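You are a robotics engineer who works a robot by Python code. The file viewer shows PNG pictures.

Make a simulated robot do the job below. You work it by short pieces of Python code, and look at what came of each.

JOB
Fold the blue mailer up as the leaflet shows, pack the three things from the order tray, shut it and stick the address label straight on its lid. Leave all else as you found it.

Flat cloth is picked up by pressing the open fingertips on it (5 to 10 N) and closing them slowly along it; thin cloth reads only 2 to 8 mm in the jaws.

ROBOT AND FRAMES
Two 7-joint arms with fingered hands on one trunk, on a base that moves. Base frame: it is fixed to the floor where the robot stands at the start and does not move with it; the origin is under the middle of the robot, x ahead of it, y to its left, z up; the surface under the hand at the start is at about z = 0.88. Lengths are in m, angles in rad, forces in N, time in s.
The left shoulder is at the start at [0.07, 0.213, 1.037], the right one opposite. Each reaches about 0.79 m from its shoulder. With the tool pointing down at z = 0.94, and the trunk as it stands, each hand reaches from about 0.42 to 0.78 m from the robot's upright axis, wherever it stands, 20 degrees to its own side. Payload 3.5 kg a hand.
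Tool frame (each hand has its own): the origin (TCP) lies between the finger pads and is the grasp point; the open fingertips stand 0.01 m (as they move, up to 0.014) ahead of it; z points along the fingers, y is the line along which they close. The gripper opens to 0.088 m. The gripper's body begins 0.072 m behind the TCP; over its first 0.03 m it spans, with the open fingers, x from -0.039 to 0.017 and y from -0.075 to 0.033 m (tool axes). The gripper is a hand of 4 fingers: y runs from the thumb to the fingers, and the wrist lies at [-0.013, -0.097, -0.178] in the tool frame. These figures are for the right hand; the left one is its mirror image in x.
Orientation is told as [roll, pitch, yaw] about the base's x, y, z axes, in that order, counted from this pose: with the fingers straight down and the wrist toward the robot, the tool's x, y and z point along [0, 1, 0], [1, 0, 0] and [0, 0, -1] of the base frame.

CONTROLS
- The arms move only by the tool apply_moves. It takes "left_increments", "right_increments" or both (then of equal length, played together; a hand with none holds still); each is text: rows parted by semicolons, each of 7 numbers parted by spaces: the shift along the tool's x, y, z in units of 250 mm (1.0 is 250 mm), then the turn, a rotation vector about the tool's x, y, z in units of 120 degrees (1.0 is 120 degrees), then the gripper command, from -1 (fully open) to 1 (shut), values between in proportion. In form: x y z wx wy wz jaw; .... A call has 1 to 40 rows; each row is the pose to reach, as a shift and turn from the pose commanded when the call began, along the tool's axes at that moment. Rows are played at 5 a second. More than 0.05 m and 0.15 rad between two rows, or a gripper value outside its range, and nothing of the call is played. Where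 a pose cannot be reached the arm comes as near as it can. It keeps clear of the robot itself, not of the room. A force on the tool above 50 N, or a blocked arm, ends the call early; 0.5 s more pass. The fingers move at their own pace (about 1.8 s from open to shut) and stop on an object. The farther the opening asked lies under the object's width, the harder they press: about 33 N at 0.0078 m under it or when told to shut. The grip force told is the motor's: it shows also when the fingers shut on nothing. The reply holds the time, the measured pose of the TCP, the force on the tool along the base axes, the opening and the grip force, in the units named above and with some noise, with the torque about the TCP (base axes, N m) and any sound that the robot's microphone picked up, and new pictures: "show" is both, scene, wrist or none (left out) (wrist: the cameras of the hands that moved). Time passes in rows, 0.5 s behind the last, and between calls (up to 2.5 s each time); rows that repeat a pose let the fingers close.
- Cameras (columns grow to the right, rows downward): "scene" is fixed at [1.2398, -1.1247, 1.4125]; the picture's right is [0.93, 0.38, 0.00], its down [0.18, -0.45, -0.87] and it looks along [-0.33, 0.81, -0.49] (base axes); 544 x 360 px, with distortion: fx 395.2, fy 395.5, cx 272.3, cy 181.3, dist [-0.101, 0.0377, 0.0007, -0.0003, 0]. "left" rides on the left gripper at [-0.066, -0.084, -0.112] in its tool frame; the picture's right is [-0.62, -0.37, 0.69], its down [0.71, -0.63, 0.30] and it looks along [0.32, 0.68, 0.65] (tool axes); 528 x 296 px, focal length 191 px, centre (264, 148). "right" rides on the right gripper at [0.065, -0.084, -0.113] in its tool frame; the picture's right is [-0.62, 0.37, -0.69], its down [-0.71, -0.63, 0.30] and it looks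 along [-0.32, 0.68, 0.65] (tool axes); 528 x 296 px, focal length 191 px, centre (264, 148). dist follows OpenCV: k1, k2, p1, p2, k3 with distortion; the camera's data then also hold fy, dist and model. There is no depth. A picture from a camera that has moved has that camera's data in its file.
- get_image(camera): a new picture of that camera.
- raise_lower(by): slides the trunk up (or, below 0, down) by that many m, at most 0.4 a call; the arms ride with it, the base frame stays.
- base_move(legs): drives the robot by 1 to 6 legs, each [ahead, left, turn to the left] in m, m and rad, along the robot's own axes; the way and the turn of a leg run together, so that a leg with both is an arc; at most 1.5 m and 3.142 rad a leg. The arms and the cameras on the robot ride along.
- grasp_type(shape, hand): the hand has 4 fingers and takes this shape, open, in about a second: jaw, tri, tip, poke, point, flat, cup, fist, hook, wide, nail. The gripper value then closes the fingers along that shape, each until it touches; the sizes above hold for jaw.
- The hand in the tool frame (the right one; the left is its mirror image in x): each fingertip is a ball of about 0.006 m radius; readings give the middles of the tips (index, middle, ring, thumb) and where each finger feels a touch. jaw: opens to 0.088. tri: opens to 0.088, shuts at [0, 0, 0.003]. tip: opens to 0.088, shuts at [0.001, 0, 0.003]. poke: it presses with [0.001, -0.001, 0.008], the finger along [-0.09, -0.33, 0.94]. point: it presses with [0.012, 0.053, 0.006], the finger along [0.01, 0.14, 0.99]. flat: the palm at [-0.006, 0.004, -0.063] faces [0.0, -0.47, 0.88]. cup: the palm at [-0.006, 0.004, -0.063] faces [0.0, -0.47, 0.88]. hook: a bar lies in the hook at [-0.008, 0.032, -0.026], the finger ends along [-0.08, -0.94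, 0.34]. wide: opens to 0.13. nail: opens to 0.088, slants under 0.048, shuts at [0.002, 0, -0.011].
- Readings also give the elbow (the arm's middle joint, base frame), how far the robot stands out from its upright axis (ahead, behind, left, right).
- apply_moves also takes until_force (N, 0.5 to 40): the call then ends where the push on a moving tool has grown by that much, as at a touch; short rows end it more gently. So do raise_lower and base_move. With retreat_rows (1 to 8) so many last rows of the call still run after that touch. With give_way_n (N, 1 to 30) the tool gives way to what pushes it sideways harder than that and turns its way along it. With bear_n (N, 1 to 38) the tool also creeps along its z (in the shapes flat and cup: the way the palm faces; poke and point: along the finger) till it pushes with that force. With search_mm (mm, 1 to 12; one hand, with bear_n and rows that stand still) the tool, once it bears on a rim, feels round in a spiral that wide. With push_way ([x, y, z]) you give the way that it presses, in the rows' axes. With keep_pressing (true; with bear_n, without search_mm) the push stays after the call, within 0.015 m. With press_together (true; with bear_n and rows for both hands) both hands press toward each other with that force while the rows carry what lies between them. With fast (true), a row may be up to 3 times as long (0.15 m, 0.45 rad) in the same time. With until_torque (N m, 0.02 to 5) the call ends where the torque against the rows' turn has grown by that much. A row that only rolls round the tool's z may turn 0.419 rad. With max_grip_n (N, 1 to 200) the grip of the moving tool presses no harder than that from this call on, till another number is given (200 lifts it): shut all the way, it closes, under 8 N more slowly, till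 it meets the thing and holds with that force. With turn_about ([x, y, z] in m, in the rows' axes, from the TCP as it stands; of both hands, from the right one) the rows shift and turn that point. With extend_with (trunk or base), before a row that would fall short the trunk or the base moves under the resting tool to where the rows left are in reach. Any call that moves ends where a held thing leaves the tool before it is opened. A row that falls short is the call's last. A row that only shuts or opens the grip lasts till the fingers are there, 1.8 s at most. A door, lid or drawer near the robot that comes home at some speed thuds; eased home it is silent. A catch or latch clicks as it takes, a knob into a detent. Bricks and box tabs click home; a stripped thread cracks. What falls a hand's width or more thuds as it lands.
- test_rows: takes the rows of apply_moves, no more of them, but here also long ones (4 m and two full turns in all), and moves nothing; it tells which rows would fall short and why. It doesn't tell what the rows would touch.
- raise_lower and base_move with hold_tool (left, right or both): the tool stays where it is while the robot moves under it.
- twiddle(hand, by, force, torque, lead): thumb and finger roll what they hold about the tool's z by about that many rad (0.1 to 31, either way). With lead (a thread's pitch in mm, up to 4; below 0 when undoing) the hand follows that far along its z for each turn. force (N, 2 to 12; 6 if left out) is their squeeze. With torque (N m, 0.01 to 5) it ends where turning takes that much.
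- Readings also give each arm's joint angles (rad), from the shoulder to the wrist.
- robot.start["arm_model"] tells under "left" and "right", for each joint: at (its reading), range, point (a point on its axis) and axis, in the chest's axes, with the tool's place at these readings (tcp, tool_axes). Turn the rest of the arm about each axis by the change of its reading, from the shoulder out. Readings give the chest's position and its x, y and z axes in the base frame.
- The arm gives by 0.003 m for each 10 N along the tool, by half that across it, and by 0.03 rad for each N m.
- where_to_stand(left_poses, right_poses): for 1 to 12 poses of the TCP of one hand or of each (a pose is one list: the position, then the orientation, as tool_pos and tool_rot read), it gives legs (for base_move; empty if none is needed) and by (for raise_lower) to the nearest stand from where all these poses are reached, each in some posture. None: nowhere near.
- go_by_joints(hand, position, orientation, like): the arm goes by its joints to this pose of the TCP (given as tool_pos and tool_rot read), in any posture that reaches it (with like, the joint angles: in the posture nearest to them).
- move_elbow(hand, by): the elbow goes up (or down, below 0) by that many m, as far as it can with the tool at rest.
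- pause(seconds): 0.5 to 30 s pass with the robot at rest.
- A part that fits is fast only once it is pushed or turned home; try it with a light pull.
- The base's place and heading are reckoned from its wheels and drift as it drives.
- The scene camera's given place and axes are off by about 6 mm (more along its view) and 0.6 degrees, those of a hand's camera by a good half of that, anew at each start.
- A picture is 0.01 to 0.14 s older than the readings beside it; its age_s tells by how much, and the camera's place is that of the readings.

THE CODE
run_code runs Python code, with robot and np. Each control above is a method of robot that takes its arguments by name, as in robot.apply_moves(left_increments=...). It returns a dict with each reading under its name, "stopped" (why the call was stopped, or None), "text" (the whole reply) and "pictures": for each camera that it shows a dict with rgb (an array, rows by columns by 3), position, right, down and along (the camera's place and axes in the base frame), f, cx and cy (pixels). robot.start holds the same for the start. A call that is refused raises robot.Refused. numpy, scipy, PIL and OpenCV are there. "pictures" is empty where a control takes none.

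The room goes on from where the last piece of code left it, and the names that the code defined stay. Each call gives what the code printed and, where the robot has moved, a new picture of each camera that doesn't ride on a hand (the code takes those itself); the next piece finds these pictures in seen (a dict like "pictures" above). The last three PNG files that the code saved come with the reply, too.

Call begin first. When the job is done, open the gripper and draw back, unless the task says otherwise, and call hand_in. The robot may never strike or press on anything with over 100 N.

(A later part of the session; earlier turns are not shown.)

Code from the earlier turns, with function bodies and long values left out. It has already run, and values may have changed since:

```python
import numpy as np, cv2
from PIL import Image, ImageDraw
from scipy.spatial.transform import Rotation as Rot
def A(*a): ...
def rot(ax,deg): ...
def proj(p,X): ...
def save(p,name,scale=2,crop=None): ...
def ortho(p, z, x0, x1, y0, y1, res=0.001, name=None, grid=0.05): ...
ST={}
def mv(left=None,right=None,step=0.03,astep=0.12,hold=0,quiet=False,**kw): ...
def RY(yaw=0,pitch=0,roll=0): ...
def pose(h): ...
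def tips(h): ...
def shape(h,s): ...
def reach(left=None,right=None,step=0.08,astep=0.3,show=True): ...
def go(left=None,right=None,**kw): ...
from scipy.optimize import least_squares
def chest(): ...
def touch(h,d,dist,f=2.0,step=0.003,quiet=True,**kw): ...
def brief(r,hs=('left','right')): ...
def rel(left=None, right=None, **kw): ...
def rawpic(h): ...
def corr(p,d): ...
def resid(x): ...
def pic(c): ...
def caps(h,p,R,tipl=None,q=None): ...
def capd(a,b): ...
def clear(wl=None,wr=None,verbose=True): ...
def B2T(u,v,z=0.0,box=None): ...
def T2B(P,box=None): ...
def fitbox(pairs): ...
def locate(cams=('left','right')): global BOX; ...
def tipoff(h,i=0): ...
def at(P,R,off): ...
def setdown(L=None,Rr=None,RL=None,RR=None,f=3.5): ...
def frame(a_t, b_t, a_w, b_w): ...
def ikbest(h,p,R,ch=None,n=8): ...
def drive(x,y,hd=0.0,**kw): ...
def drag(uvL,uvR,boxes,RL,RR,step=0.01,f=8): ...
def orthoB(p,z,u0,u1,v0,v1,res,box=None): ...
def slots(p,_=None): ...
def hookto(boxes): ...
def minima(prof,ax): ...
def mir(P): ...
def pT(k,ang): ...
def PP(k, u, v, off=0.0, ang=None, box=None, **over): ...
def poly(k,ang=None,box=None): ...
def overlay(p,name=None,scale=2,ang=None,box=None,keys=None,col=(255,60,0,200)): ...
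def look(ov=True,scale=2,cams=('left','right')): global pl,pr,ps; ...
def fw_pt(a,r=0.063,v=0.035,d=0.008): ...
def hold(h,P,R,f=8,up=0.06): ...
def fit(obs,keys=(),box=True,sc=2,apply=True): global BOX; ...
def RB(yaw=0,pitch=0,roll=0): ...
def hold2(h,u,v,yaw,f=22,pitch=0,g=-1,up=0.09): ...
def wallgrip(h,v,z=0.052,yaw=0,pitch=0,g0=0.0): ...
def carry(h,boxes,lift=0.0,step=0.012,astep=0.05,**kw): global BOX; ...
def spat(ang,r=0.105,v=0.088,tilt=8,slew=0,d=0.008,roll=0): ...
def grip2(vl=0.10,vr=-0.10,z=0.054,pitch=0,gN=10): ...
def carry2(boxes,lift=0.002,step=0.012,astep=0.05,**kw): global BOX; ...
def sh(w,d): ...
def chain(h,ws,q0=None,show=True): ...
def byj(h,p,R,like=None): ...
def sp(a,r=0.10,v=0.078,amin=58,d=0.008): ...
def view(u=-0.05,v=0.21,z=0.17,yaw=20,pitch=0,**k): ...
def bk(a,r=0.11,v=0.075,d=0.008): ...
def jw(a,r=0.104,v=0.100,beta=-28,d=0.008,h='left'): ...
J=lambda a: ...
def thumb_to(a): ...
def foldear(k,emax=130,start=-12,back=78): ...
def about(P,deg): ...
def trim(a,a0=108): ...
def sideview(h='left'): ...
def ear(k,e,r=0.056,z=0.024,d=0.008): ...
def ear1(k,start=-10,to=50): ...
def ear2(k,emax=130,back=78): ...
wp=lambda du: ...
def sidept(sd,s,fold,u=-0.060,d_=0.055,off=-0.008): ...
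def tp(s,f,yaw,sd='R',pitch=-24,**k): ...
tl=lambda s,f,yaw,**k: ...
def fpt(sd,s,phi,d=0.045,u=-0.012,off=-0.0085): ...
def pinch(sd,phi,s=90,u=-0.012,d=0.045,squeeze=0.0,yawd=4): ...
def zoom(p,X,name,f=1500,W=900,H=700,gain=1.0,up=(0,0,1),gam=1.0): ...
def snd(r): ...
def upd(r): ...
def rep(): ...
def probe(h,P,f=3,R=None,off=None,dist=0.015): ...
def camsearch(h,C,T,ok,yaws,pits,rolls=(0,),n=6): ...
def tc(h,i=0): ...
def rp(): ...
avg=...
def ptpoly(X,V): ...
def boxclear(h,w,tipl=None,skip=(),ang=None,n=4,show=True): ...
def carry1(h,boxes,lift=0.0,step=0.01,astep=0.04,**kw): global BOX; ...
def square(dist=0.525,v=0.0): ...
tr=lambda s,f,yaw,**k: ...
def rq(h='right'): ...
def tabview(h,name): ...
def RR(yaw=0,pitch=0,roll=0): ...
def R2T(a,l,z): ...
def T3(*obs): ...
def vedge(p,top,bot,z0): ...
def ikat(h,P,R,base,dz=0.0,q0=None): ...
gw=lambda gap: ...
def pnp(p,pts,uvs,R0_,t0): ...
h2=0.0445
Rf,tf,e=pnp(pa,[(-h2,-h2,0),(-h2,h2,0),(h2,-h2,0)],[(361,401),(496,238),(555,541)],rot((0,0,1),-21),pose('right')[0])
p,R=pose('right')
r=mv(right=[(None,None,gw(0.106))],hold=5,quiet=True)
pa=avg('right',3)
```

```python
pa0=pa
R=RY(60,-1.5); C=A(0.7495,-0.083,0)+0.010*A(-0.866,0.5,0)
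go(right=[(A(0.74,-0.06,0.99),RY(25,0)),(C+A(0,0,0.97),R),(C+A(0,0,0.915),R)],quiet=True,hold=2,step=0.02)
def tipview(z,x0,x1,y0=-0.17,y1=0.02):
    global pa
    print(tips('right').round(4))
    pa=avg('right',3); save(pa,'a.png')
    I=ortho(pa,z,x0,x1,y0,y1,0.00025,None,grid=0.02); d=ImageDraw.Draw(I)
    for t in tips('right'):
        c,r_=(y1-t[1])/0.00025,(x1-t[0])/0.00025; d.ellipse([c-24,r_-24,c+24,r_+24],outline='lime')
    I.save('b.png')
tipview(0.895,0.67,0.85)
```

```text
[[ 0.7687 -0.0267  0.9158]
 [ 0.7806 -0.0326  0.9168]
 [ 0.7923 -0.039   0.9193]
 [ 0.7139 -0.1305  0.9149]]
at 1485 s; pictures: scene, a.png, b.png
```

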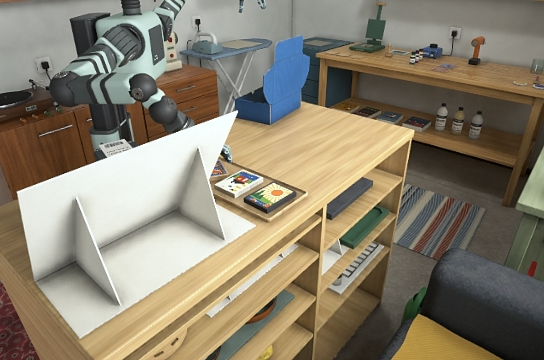

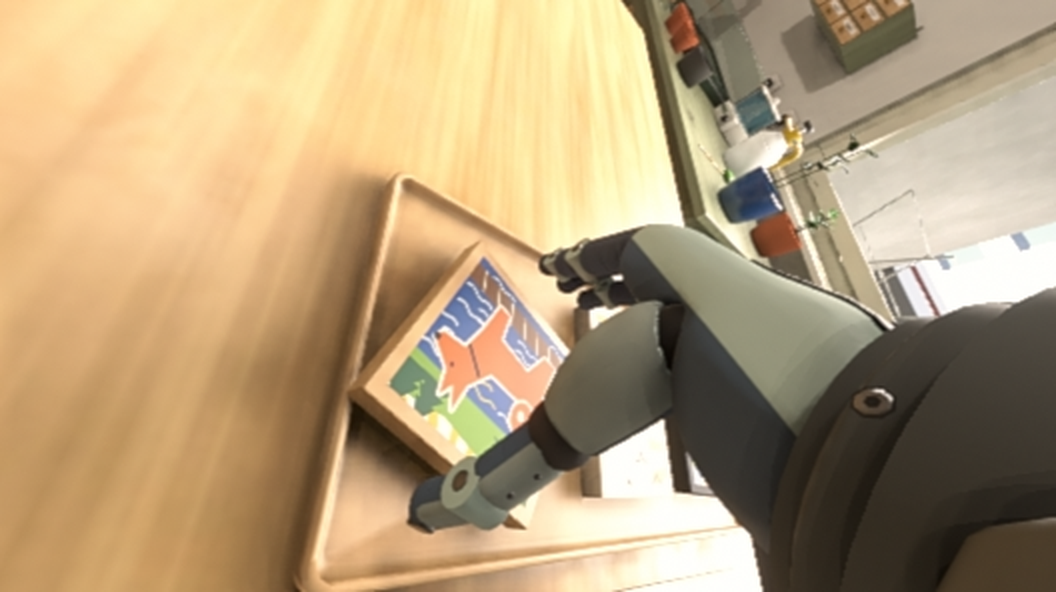

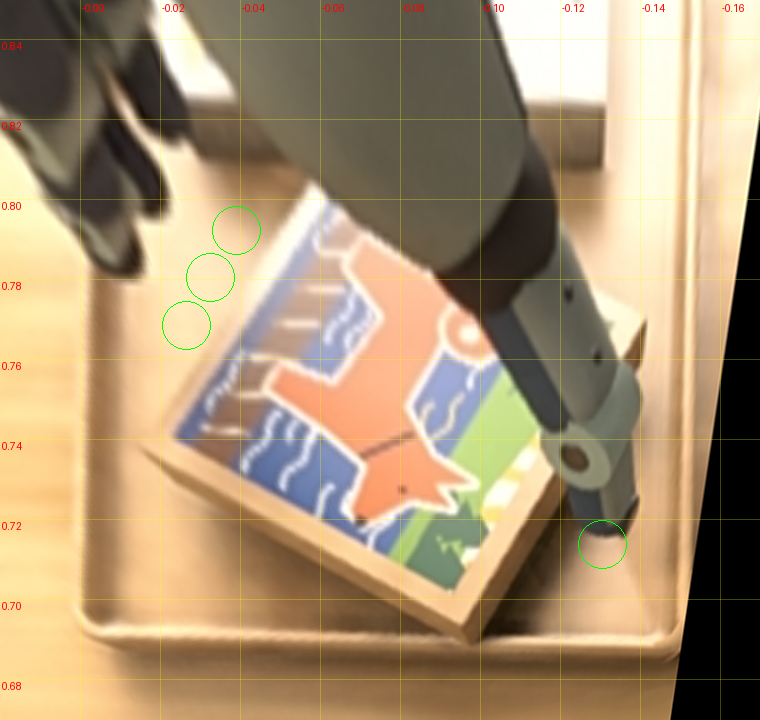

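```python
def touches(h):
    p,R=pose(h); t=r.get(h+'_touch')
    return None if t is None else [None if x is None else (p+R@np.array(x)).round(4).tolist() for x in t]
r=touch('right',A(0,0,-1),0.034,3,0.0015,quiet=False); print(tips('right').round(4))
r=mv(right=[(None,None,1.0)],hold=8,max_grip_n=7,bear_n=3,push_way=[0,0,1]); print(tips('right').round(4),touches('right'))
r=mv(right=[(None,None,1.0)],hold=2,max_grip_n=10,quiet=True)
r=rel(right=(0,0,0.018),step=0.004,hold=5); print(r['right_mean force'],tips('right').round(4),touches('right'))
pa=avg('right',2); save(pa,'a.png')
r=upd(robot.pause(seconds=2)); print(r.get('right_touch'),r['right_finger_gap'])
save(avg('right',2),'b.png')
```

```text
t=1489.8 stop=stopped in row 21 (right hand): FORCE; 
  right p=[ 0.74   -0.0761  0.8879] rpy=[ 0.1 -1.1 59.9] F=[0.1 0.4 0.6] gap=0.1073 g=0.0
  | right_touch: [-, -, -, [0.0001, -0.06, 0.0015]]
[[ 0.7654 -0.0214  0.8928]
 [ 0.7774 -0.0298  0.8918]
 [ 0.7892 -0.0362  0.8944]
 [ 0.7103 -0.1284  0.8914]]
t=1492.4 stop=None
  right p=[ 0.7412 -0.0772  0.8909] rpy=[-0.  -1.7 60.2] F=[0.1 0.3 4.2] gap=0.0887 g=5.2
  | right_touch: [[0.0055, 0.0438, -0.0047], [-0.0082, 0.0519, 0.0088], [-0.0234, 0.0456, -0.0022], [0.0018, -0.0461, -0.0141]]
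[[ 0.7622 -0.0302  0.8902]
 [ 0.7743 -0.0381  0.8899]
 [ 0.7852 -0.0465  0.892 ]
 [ 0.7144 -0.124   0.8894]] [[0.7581, -0.0366, 0.8969], [0.7742, -0.036, 0.8836], [0.7841, -0.0493, 0.8944], [0.7165, -0.1166, 0.9037]]
t=1495.6 stop=stopped in row 10 (right hand): the held thing left the tool; the commanded pose is now the measured one
  right p=[ 0.7405 -0.0766  0.9082] rpy=[ 0.1 -1.4 60. ] F=[-0.2 -0.2  0.6] gap=0.0787 g=10.3
  | right_touch: [-, -, -, [-0.0004, -0.0315, 0.0114]]
[-0.45, -0.22, 0.86] [[ 0.7525 -0.0475  0.903 ]
 [ 0.7684 -0.0449  0.9052]
 [ 0.7839 -0.0468  0.909 ]
 [ 0.7247 -0.1034  0.9026]] [None, None, None, [0.7252, -0.1038, 0.896]]
None 0.0236
at 1498 s; pictures: scene, a.png, b.png
```

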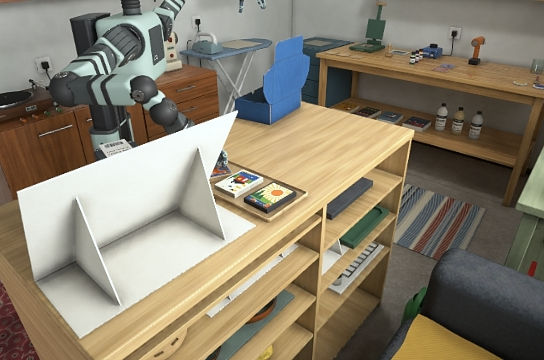

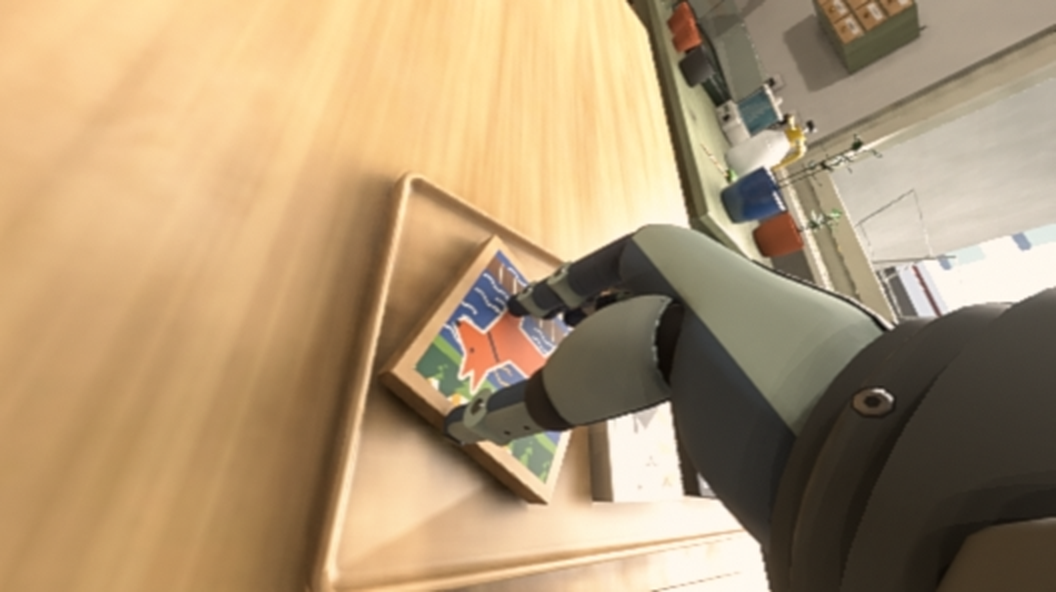

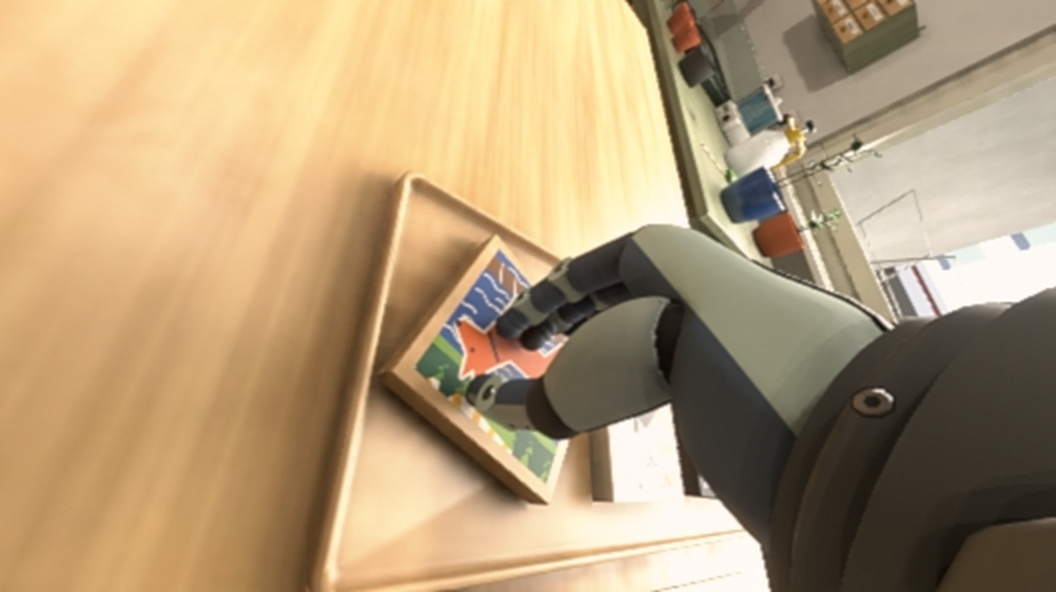

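```python
r=rel(right=(0,0,0.02),quiet=True)
r=mv(right=[(None,None,gw(0.098))],hold=6,quiet=True)
tipview(0.893,0.67,0.85)
```

```text
[[ 0.7632 -0.0284  0.9291]
 [ 0.7758 -0.0347  0.9281]
 [ 0.7875 -0.041   0.9318]
 [ 0.7137 -0.1249  0.928 ]]
at 1502 s; pictures: scene, a.png, b.png
```

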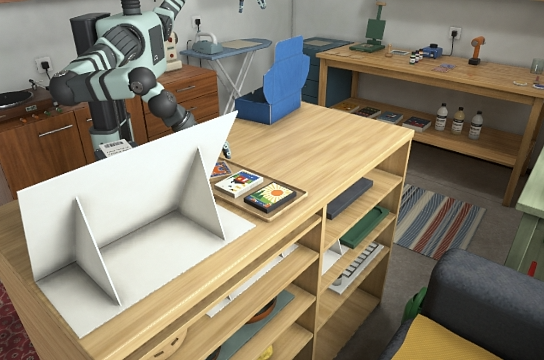

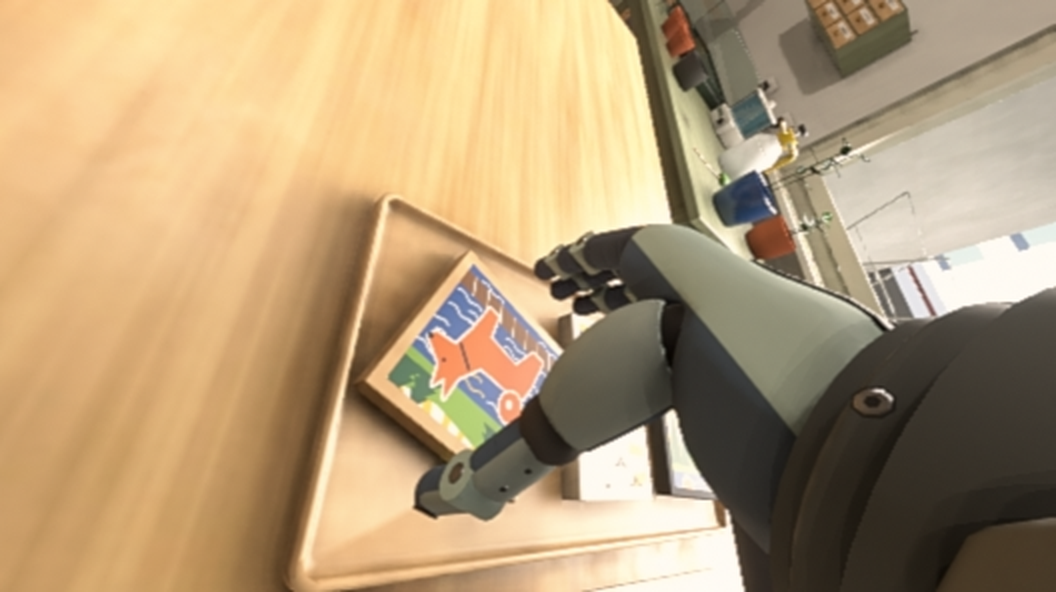

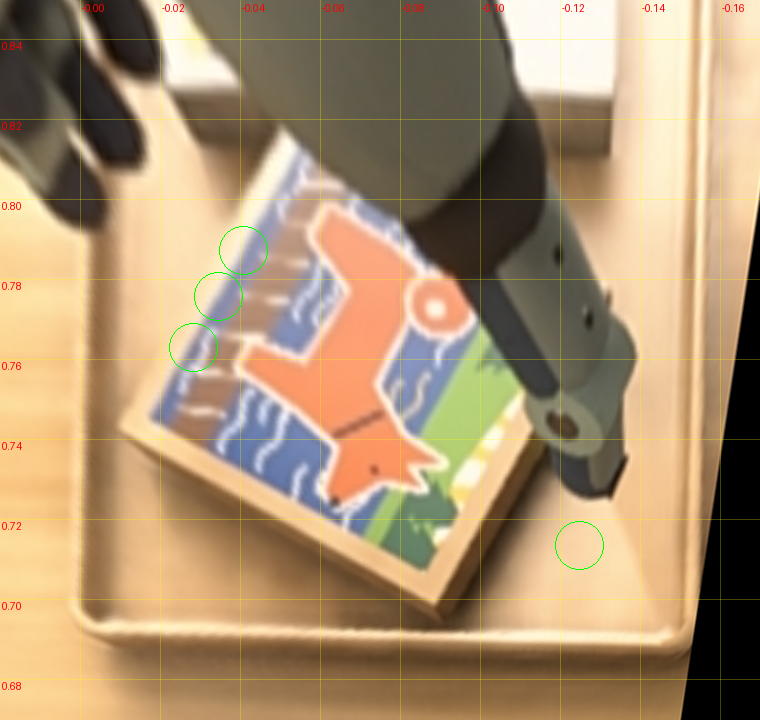

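```python
R=RY(61,-0.7); C=A(0.758,-0.071,0)+0.009*A(-0.875,0.485,0)
go(right=[(None,None,gw(0.102)),(C+A(0,0,0.915),R)],quiet=True,hold=3,step=0.01)
r=touch('right',A(0,0,-1),0.034,3,0.0015,quiet=False); print(tips('right').round(4))
if pose('right')[0][2]<0.893:
    r=rel(right=(0,0,0.003),quiet=True,hold=1)
    r=mv(right=[(None,None,1.0)],hold=10,max_grip_n=3); print(tips('right').round(4),touches('right'))
    r=rel(right=(0,0,0.012),step=0.003,hold=3); print(r['right_mean force'],touches('right'))
    for i in range(3):
        r=upd(robot.pause(seconds=2)); print(r.get('right_touch'),r['right_finger_gap'],r['right_mean force'])
        if i in(0,2): save(avg('right',1),'ab'[i//2]+'.png')
```

```text
t=1507.7 stop=stopped in row 20 (right hand): FORCE; 
  right p=[ 0.7499 -0.0654  0.8885] rpy=[ 0.  -0.7 61.1] F=[-0.4  0.1  0.3] gap=0.1023 g=0.0
[[ 0.7719 -0.0134  0.8911]
 [ 0.7852 -0.0194  0.8907]
 [ 0.7976 -0.0259  0.8934]
 [ 0.7216 -0.1151  0.8908]]
t=1510.9 stop=None
  right p=[ 0.7489 -0.0656  0.893 ] rpy=[-0.1 -0.7 61.1] F=[-1.1  0.2  3.3] gap=0.0819 g=2.8
  | right_touch: [[0.0058, 0.0443, -0.0034], [-0.0078, 0.0486, 0.0081], [-0.0232, 0.0441, 0.0002], [0.0003, -0.0466, -0.0035]]
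[[ 0.768  -0.0196  0.8912]
 [ 0.7795 -0.0269  0.8904]
 [ 0.7929 -0.0347  0.8938]
 [ 0.724  -0.1117  0.8925]] [[0.7652, -0.024, 0.8969], [0.7792, -0.0267, 0.8855], [0.7905, -0.0382, 0.8934], [0.7261, -0.1063, 0.8959]]
t=1512.5 stop=None
  right p=[ 0.7504 -0.0664  0.905 ] rpy=[-0.1 -0.6 61.1] F=[ 0.3 -0.3 -0.9] gap=0.0813 g=3.3
  | right_touch: [[0.0056, 0.0435, -0.0023], [-0.0087, 0.0434, 0.0028], [-0.0229, 0.0429, 0.0002], [0.0014, -0.0459, -0.0023]]
[-0.09, 0.17, -1.05] [[0.7665, -0.0256, 0.9077], [0.779, -0.0326, 0.9026], [0.7912, -0.0399, 0.9053], [0.727, -0.1059, 0.9068]]
[[0.0058, 0.0436, -0.0021], [-0.0096, 0.0431, 0.0029], [-0.0234, 0.0422, -0.0005], [0.0004, -0.046, -0.0028]] 0.0887 [0.28, -0.15, -0.9]
[[0.0054, 0.0406, 0.0095], [-0.0081, 0.0419, 0.0094], None, [-0.0005, -0.0432, 0.009]] 0.0765 [0.31, 0.01, 1.03]
[[0.0045, 0.0405, 0.0089], [-0.0081, 0.0422, 0.0099], None, [0.0003, -0.0435, 0.009]] 0.0765 [0.41, 0.2, 1.84]
at 1518 s; pictures: scene, a.png, b.png
```

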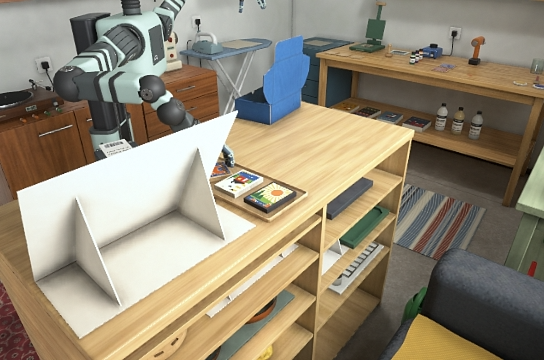

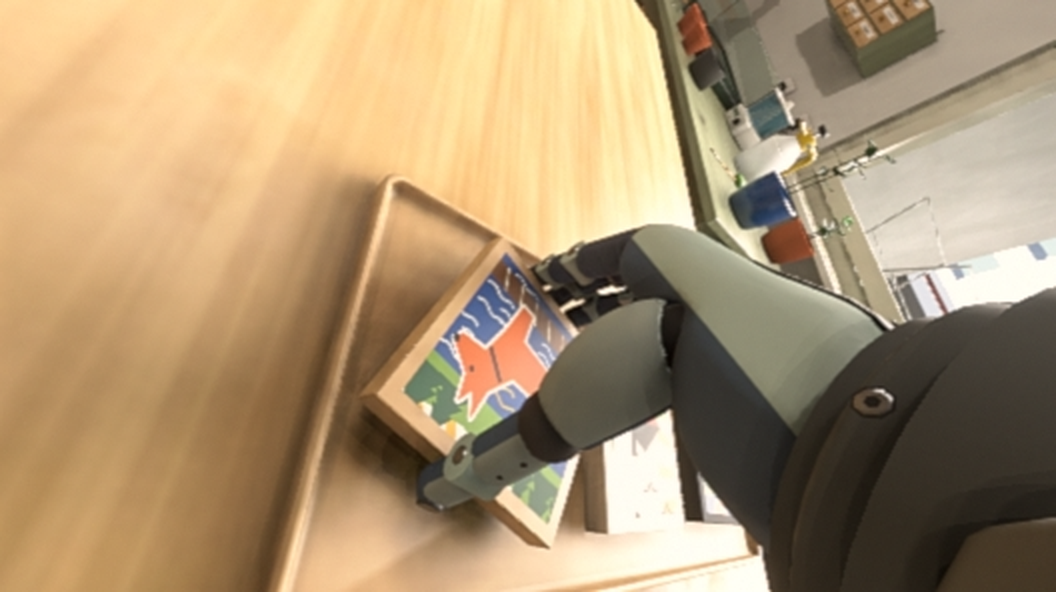

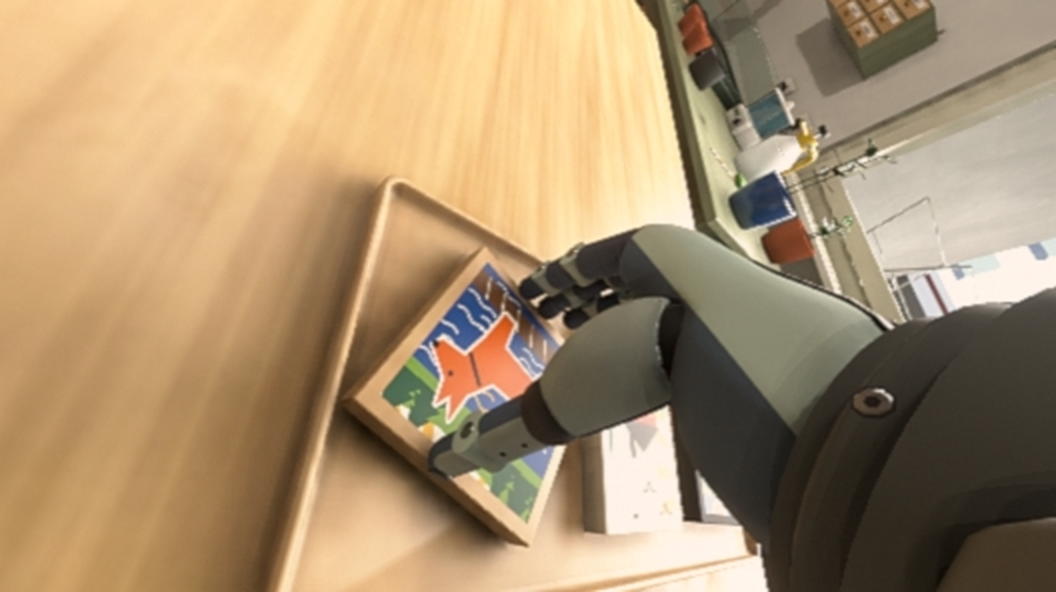

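```python
r=rel(right=(0,0,0.012),quiet=True)
r=mv(right=[(None,None,gw(0.102))],hold=5,quiet=True)
tipview(0.896,0.67,0.85)
```

```text
[[ 0.7711 -0.0191  0.9134]
 [ 0.7855 -0.0223  0.9147]
 [ 0.797  -0.0292  0.918 ]
 [ 0.7226 -0.1173  0.9141]]
at 1521 s; pictures: scene, a.png, b.png
```

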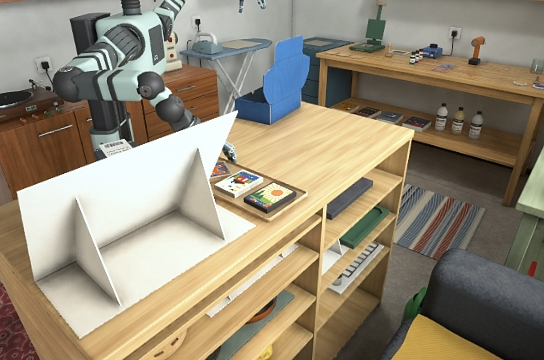

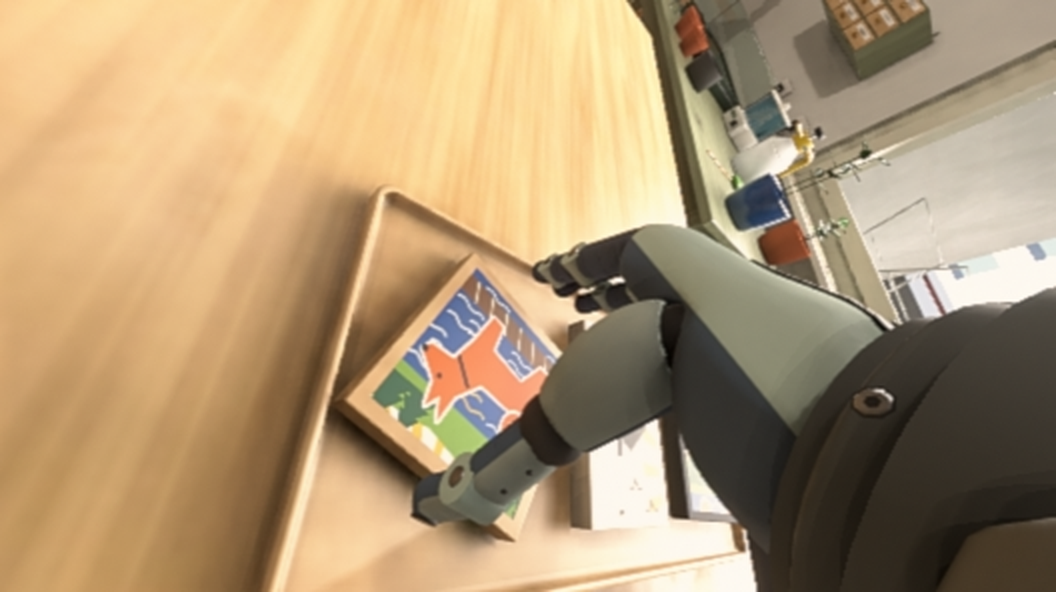

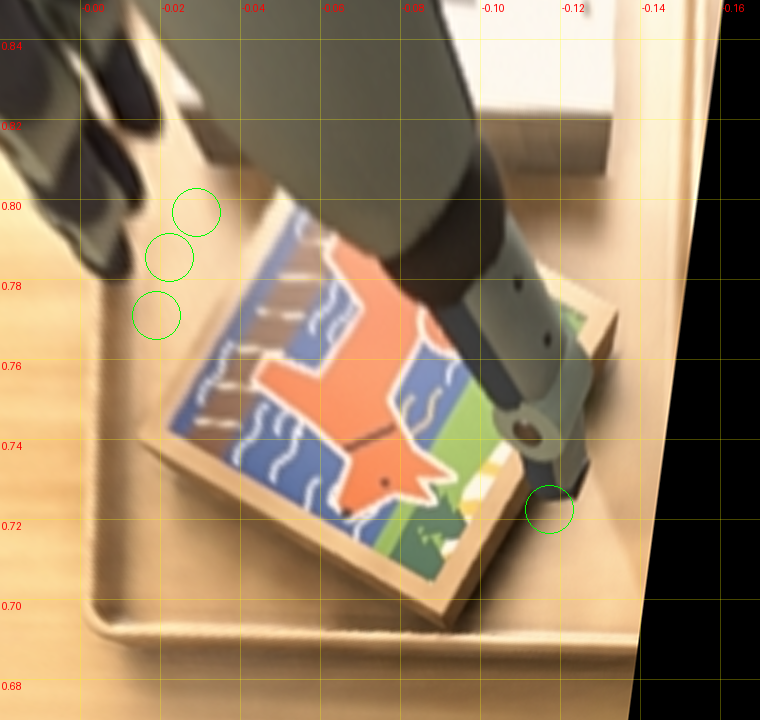

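```python
R=RY(60.3,-0.7); C=A(0.756,-0.0745,0)+0.005*A(-0.87,0.495,0)
go(right=[(C+A(0,0,0.912),R)],quiet=True,hold=1,step=0.01)
r=touch('right',A(0,0,-1),0.03,3,0.0015,quiet=False); print(tips('right').round(4))
if pose('right')[0][2]<0.893:
    r=mv(right=[(None,None,1.0)],hold=10,max_grip_n=4,bear_n=5,push_way=[0,0,1]); print(tips('right').round(4),touches('right'))
    p,R=pose('right')
    r=mv(right=[(p+A(0,0,0.012),R)],step=0.006,quiet=True)
    def tz(): 
        t=r.get('right_touch'); print(r['clock'],None if t is None else [None if x is None else round(x[2]*1000,1) for x in t],r['right_finger_gap'],r['right_gripper_force'],r['right_contact_force'][2],[round(x[1]*1000,1) for x in r['right_fingertips']])
    tz()
    for i in range(10):
        r=upd(robot.pause(seconds=0.7)); tz()
        t=r.get('right_touch')
        if t is None or t[3] is None or t[3][2]>-0.0005: break
    r=touch('right',A(0,0,-1),0.014,3,0.003); print(pose('right')[0]); tz()
```

```text
t=1526.1 stop=stopped in row 19 (right hand): FORCE; 
  right p=[ 0.7516 -0.0709  0.8891] rpy=[-0.1 -0.8 60.6] F=[ 0.5 -0.2 -0.2] gap=0.1012 g=0.0
[[ 0.7747 -0.0184  0.8931]
 [ 0.7875 -0.0259  0.89  ]
 [ 0.7989 -0.033   0.8933]
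 [ 0.7242 -0.1203  0.8916]]
t=1528.9 stop=None
  right p=[ 0.7501 -0.069   0.8924] rpy=[-0.1 -1.2 60.5] F=[0.4 0.3 5.8] gap=0.0894 g=4.2
  | right_touch: [[0.0058, 0.0451, -0.0048], [-0.0084, 0.0562, 0.0078], [-0.023, 0.0443, -0.0002], [-0.0001, -0.0471, -0.0036]]
[[ 0.7711 -0.0222  0.8915]
 [ 0.7838 -0.0272  0.8915]
 [ 0.7943 -0.039   0.893 ]
 [ 0.7241 -0.1151  0.8915]] [[0.7672, -0.0269, 0.8981], [0.7852, -0.0241, 0.8858], [0.792, -0.0417, 0.8936], [0.727, -0.1101, 0.895]]
1529.7 [-1.7, None, -0.6, -4.6] 0.0893 4.5 -1.4 [51.0, 50.5, 49.0, -51.8]
1530.4 [-0.6, None, -1.0, -3.9] 0.0894 3.8 -0.4 [51.0, 51.0, 49.0, -51.8]
1531.1 [1.7, None, -1.3, -6.3] 0.0829 3.9 -1.1 [50.1, 51.0, 47.6, -51.1]
1531.8 [0.6, None, -0.3, -5.8] 0.0828 4.0 -0.1 [50.1, 51.0, 49.1, -51.1]
1532.5 [0.6, None, -1.1, -5.8] 0.0828 4.7 0.6 [50.1, 51.0, 49.1, -51.1]
1533.2 [0.8, None, -0.9, -6.6] 0.083 3.8 -0.4 [50.1, 51.0, 49.1, -50.5]
1533.9 [0.8, None, -0.5, -4.3] 0.0888 3.7 -0.7 [50.1, 51.0, 47.7, -51.6]
1534.6 [0.8, None, -0.9, -3.9] 0.0888 4.4 0.4 [50.1, 51.0, 47.7, -51.6]
1535.3 [1.7, None, -0.9, -5.4] 0.0829 4.2 0.1 [50.1, 51.0, 49.0, -50.8]
1536.0 [2.0, None, -0.2, -4.9] 0.0826 3.9 -0.7 [48.9, 51.0, 49.0, -50.8]
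1536.7 [1.8, None, -0.2, -5.2] 0.0826 3.9 0.1 [48.9, 51.0, 49.0, -50.8]
[ 0.7508 -0.0699  0.8999]
1537.7 [4.6, 4.6, None, -3.3] 0.0852 3.8 1.2 [49.3, 49.0, 47.8, -50.8]
at 1538 s; pictures: scene
```

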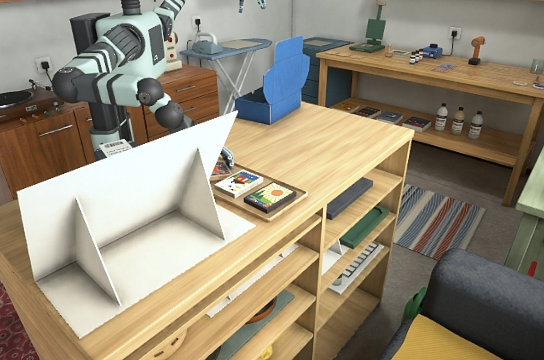

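```python
r=mv(right=[(None,None,gw(0.102))],hold=5,quiet=True)
r=rel(right=(0,0,0.016),quiet=True,hold=2)
tipview(0.896,0.67,0.85)
```

```text
[[ 0.7717 -0.0193  0.9168]
 [ 0.7856 -0.0243  0.918 ]
 [ 0.7967 -0.0308  0.9212]
 [ 0.7209 -0.1186  0.9175]]
at 1541 s; pictures: scene, a.png, b.png
```

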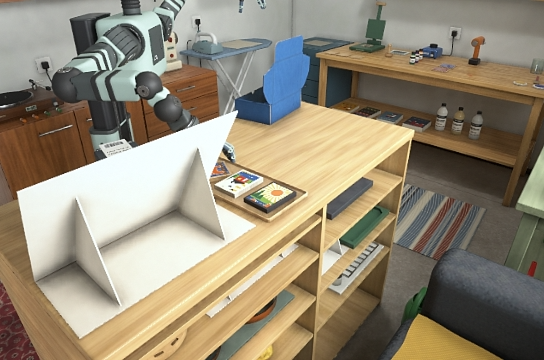

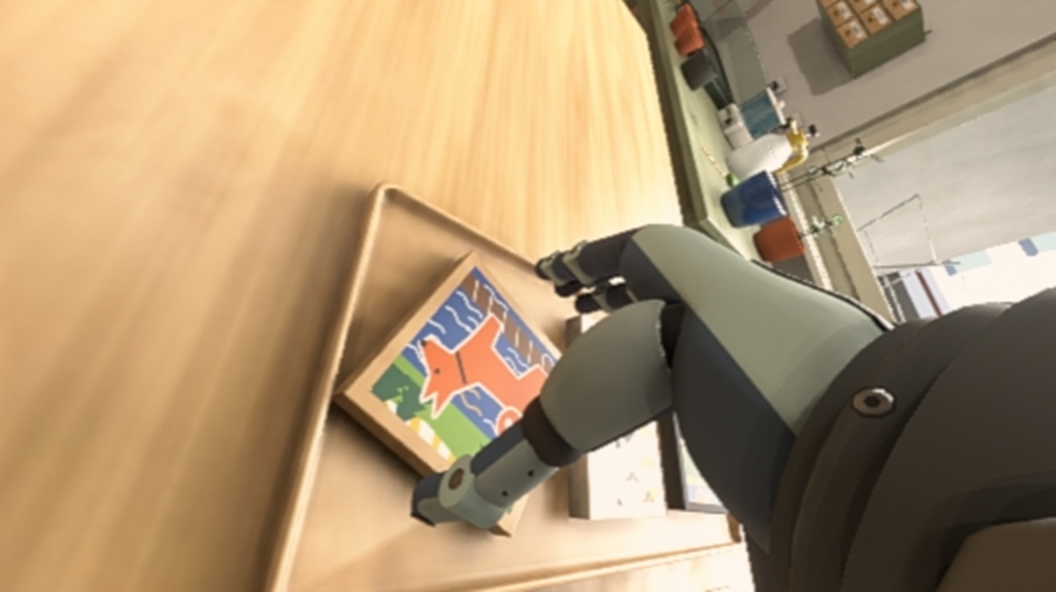

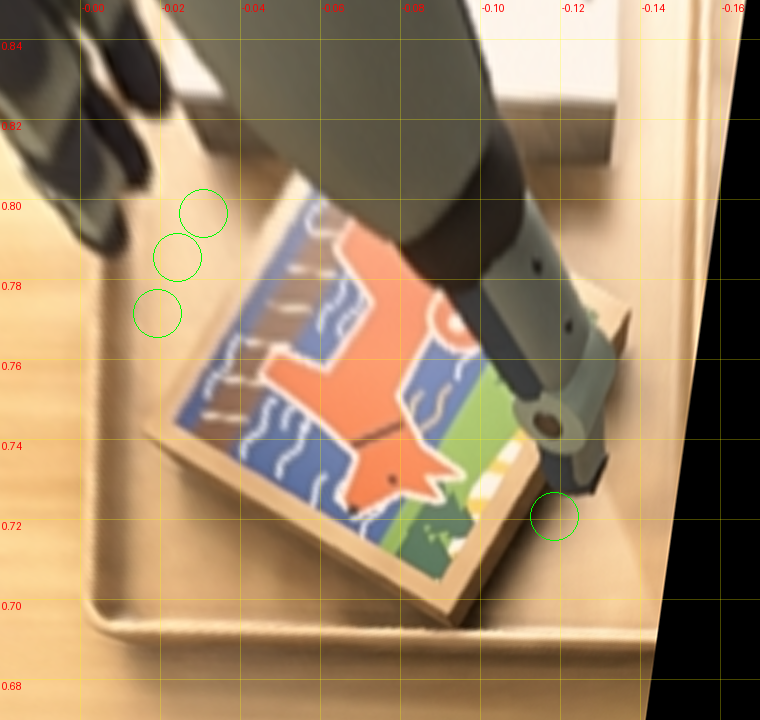

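```python
def holdtest(n=9,lift=0.02):
    global r
    p,R=pose('right')
    r=mv(right=[(p+A(0,0,lift),R)],step=0.007,quiet=True); tz(); z0=None
    for i in range(n):
        r=upd(robot.pause(seconds=0.8)); tz()
        t=r.get('right_touch')
        if t is None or t[3] is None: return False
        zz=np.array([np.nan if x is None else x[2] for x in t])
        if z0 is None: z0=zz
        if np.nanmax(zz-z0)>0.0028: return False
    return True
def tz(): 
    t=r.get('right_touch'); print(r['clock'],None if t is None else [None if x is None else round(x[2]*1000,1) for x in t],r['right_gripper_force'],r.get('right_mean force',r['right_contact_force'])[2],[round(x[2]*1000,1) for x in r['right_fingertips']])
R=RY(59.2,-0.8,6); C=A(0.751,-0.0732,0)
go(right=[(C+A(0,0,0.912),R)],quiet=True,hold=1,step=0.01)
r=touch('right',A(0,0,-1),0.03,3,0.0015,quiet=False); print(tips('right').round(4))
if pose('right')[0][2]<0.894:
    r=rel(right=(0,0,0.004),quiet=True,hold=1)
    r=mv(right=[(None,None,1.0)],hold=9,max_grip_n=5); print(tips('right').round(4),touches('right'))
    ok=holdtest(); print(ok)
    save(avg('right',1),'a.png')
    r=touch('right',A(0,0,-1),0.022,3,0.004); print(pose('right')[0]); tz()
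```

```text
t=1545.8 stop=stopped in row 17 (right hand): FORCE; 
  right p=[ 0.7538 -0.0731  0.8893] rpy=[ 6.  -0.7 59.3] F=[-0.4 -1.1  1.5] gap=0.1027 g=0.0
  | right_touch: [-, [-0.0128, 0.0604, 0.0056], -, -]
[[ 0.7788 -0.0215  0.8923]
 [ 0.7917 -0.029   0.8897]
 [ 0.8031 -0.0359  0.8921]
 [ 0.7254 -0.1221  0.8911]]
t=1549.2 stop=None
  right p=[ 0.7523 -0.0734  0.8939] rpy=[ 5.8 -0.6 59.2] F=[ 0.6 -0.8  3.5] gap=0.0877 g=5.7
  | right_touch: [[0.0049, 0.0428, -0.0009], [-0.0108, 0.0472, 0.0078], [-0.0227, 0.0423, 0.0002], [-0.0007, -0.0472, -0.0023]]
[[ 0.7722 -0.0293  0.8936]
 [ 0.7844 -0.0371  0.8904]
 [ 0.796  -0.0439  0.8931]
 [ 0.7249 -0.1172  0.8927]] [[0.7701, -0.0342, 0.8958], [0.785, -0.0379, 0.8856], [0.7933, -0.0486, 0.8919], [0.7289, -0.1145, 0.8956]]
1550.3 [-1.4, 3.1, -0.1, -1.0] 4.9 -0.1 [1.4, 3.1, -0.9, 0.7]
1551.1 [-1.0, 3.4, 0.5, -2.2] 4.9 -0.76 [1.4, 2.6, -0.9, -0.2]
1551.9 [-1.6, 3.7, -0.2, -1.9] 5.0 -0.81 [1.4, 2.6, -0.9, -0.2]
1552.7 [-0.6, 3.1, 0.2, -1.9] 4.9 -0.93 [1.4, 2.6, -0.9, -0.2]
1553.5 [-1.2, 2.4, 0.2, -2.2] 4.9 -0.7 [1.4, 2.6, -0.9, -0.2]
1554.3 [-0.4, 2.8, -0.1, -2.1] 4.9 -0.71 [1.4, 2.6, -0.9, -0.2]
1555.1 [-0.7, 3.1, 0.2, -2.1] 5.1 -0.73 [1.4, 2.6, -0.9, -0.2]
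1555.9 [-1.1, 3.0, -0.6, -2.0] 5.5 -0.75 [1.4, 2.6, -0.9, -0.2]
1556.7 [-1.2, 2.4, -0.4, -2.2] 5.1 -0.84 [1.4, 2.6, -0.9, -0.2]
1557.5 [-1.2, 2.7, -0.2, -1.8] 4.9 -1.2 [1.4, 2.6, -0.9, -0.2]
True
[ 0.7552 -0.0739  0.8949]
1559.4 [0.0, 3.6, 0.0, -1.7] 4.8 0.0 [1.4, 3.5, -0.9, -0.2]
at 1559 s; pictures: scene, a.png
```

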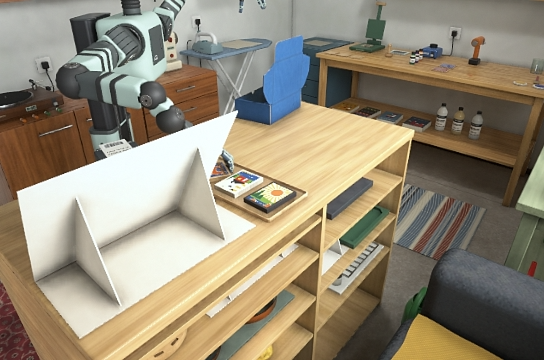

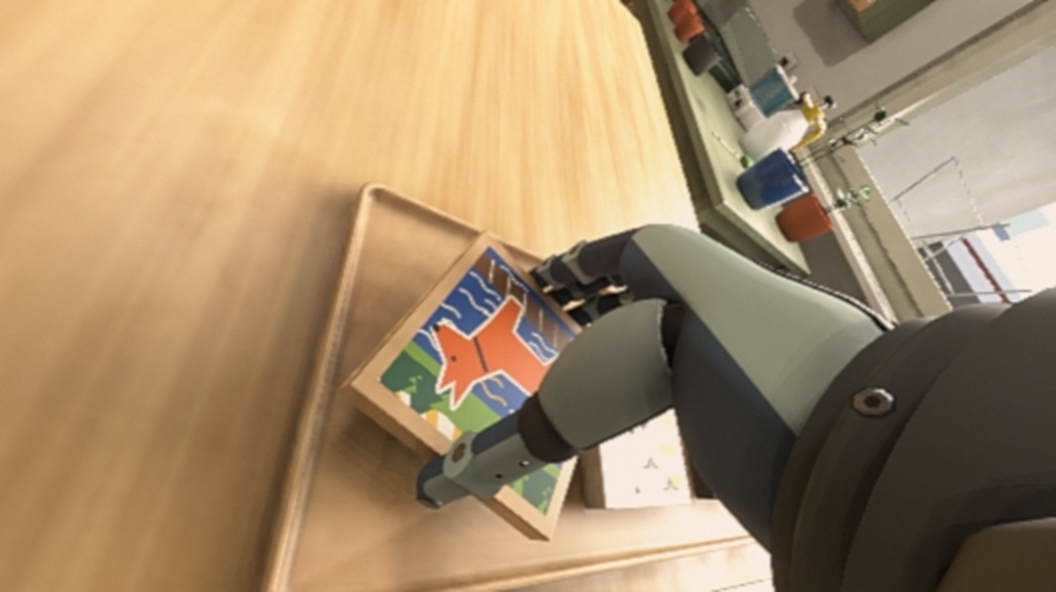

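```python
Rb=RB(90,-0.7,6)
boxclear('right',(B2T(0.004,0,0.016),Rb),skip=('floor',)); boxclear('right',(B2T(-0.012,-0.1,0.105),Rb),skip=('floor',))
p,R=pose('right')
print(reach(right=[(p+A(0,0,0.028),R),(B2T(-0.012,-0.205,0.035),Rb),(B2T(-0.012,-0.205,0.105),Rb),(B2T(-0.012,0,0.105),Rb),(B2T(0.004,0,0.06),Rb),(B2T(0.004,0,0.016),Rb)]))
r=go(right=[(p+A(0,0,0.026),R)],step=0.008,quiet=True); tz()
if not r['stopped']:
    r=go(right=[(A(0.72,0.06,0.92),RY(70,-0.7,6)),(B2T(-0.012,-0.205,0.025),Rb)],step=0.025,hold=2); tz()
look()
```

```text
right ik 0.000 [(0.011, 'fore0', 'lid'), (0.012, 'fore0', 'wR'), (0.017, 'wrist', 'lid'), (0.017, 'wrist', 'wR')]
right ik 0.000 [(0.037, 'th2', 'rR'), (0.037, 'th2', 'sR'), (0.043, 'th2', 'iR'), (0.045, 'th2', 'eFR')]
True
1560.5 [0.0, 4.8, 0.3, -0.5] 4.9 -0.4 [1.4, 3.5, -0.9, -0.2]
t=1564.8 stop=None
  right p=[0.5714 0.2234 0.9095] rpy=[ 6.2 -1.1 97.5] F=[ 1.3  0.6 -0.4] gap=0.0793 g=5.3
  | right_touch: [[0.0042, 0.0438, 0.0012], [-0.0098, 0.0425, 0.0027], [-0.023, 0.0435, 0.0002], [-0.0005, -0.0472, -0.0007]]
1564.8 [1.2, 2.7, 0.2, -0.7] 5.3 -0.89 [2.7, 2.5, 0.1, -0.2]
at 1565 s; pictures: scene, left.png, right.png
```

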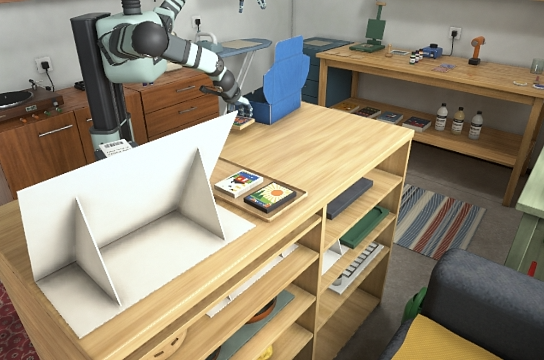

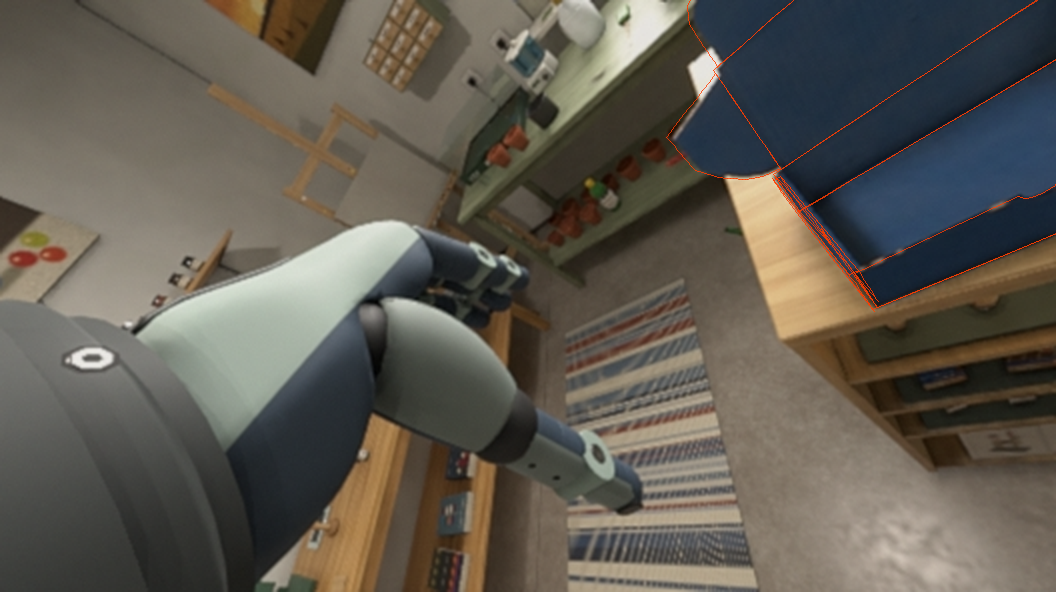

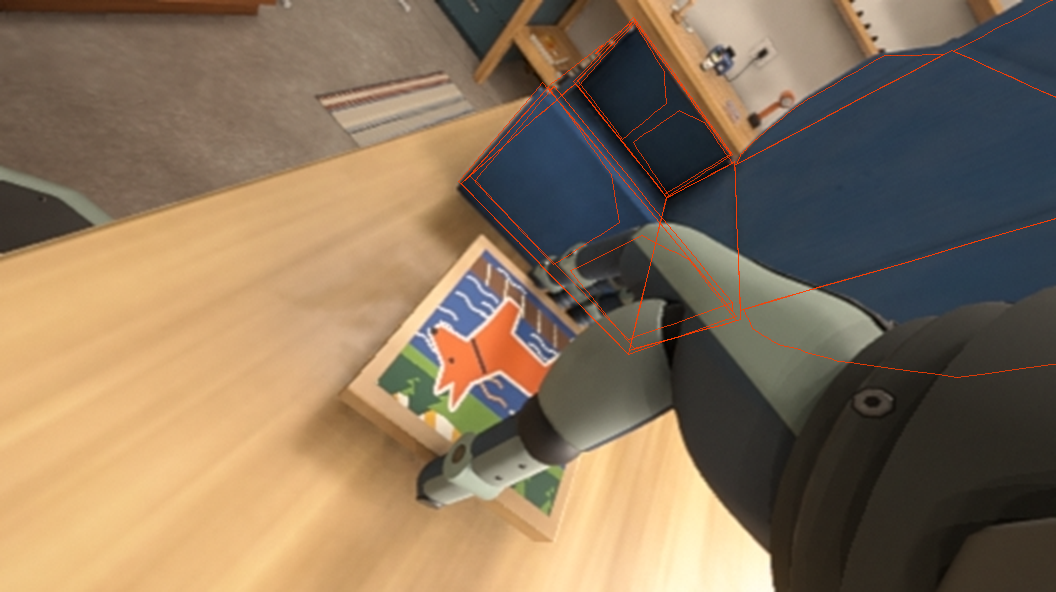

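```python
r=touch('right',A(0,0,-1),0.022,3,0.003); print(pose('right')[0]); tz()
r=mv(right=[(None,None,gw(0.102))],hold=5,quiet=True)
r=touch('right',A(0,0,-1),0.014,3,0.0015); print(pose('right')[0],tips('right')[:,2])
r=rel(right=(0,0,0.0035),quiet=True,hold=1)
r=mv(right=[(None,None,1.0)],hold=9,max_grip_n=5); print(tips('right')[:,2],touches('right'))
p,R=pose('right')
r=mv(right=[(p+A(0,0,0.008),R)],step=0.004,quiet=True); tz()
t=r.get('right_touch')
if t is not None and all(x is not None for x in t) and t[3][2]<-0.0008 and t[0][2]<0.0005:
    r=mv(right=[(B2T(-0.012,-0.2,0.06),Rb),(B2T(-0.012,-0.185,0.102),Rb),(B2T(-0.010,-0.02,0.102),Rb),(B2T(-0.004,0,0.08),Rb),(B2T(0.004,0,0.026),Rb)],step=0.035,quiet=True); tz(); print(r['stopped'])
    r=touch('right',A(0,0,-1),0.02,3,0.004); print(T2B(pose('right')[0])); tz()
    r=mv(right=[(None,None,gw(0.106))],hold=5,quiet=True)
    r=rel(right=(-0.004,0,0.04),step=0.01,quiet=True)
look()
```

```text
[0.5715 0.2244 0.8911]
1567.0 [0.2, 3.8, -0.5, -2.2] 4.9 0.8 [2.7, 3.2, 0.1, 0.6]
[0.5714 0.2248 0.8851] [0.8858 0.8864 0.8879 0.8863]
t=1575.6 stop=None
  right p=[0.5714 0.2239 0.891 ] rpy=[ 5.9 -1.  97.6] F=[ 1.  -0.8  3.5] gap=0.0878 g=4.7
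  | right_touch: [[0.0048, 0.0411, -0.0006], [-0.0112, 0.0429, 0.006], [-0.0232, 0.0401, -0.0006], [0.0003, -0.0487, -0.0029]]
[0.8892 0.8872 0.8888 0.8901] [[0.5614, 0.264, 0.8928], [0.5762, 0.2679, 0.8847], [0.5891, 0.2667, 0.8899], [0.5779, 0.1756, 0.893]]
1576.5 [-0.2, 2.5, -0.5, -2.3] 4.9 -0.5 [3.2, 3.7, 0.7, -0.1]
1580.1 [0.3, 3.3, 0.1, -2.0] 4.7 -0.3 [3.6, 3.9, 0.0, -0.1]
None
[0.0007 0.0005 0.0134]
1581.6 [-0.1, 4.9, -0.2, -1.7] 4.8 1.7 [3.6, 4.2, 0.0, -0.1]
at 1586 s; pictures: scene, left.png, right.png
```

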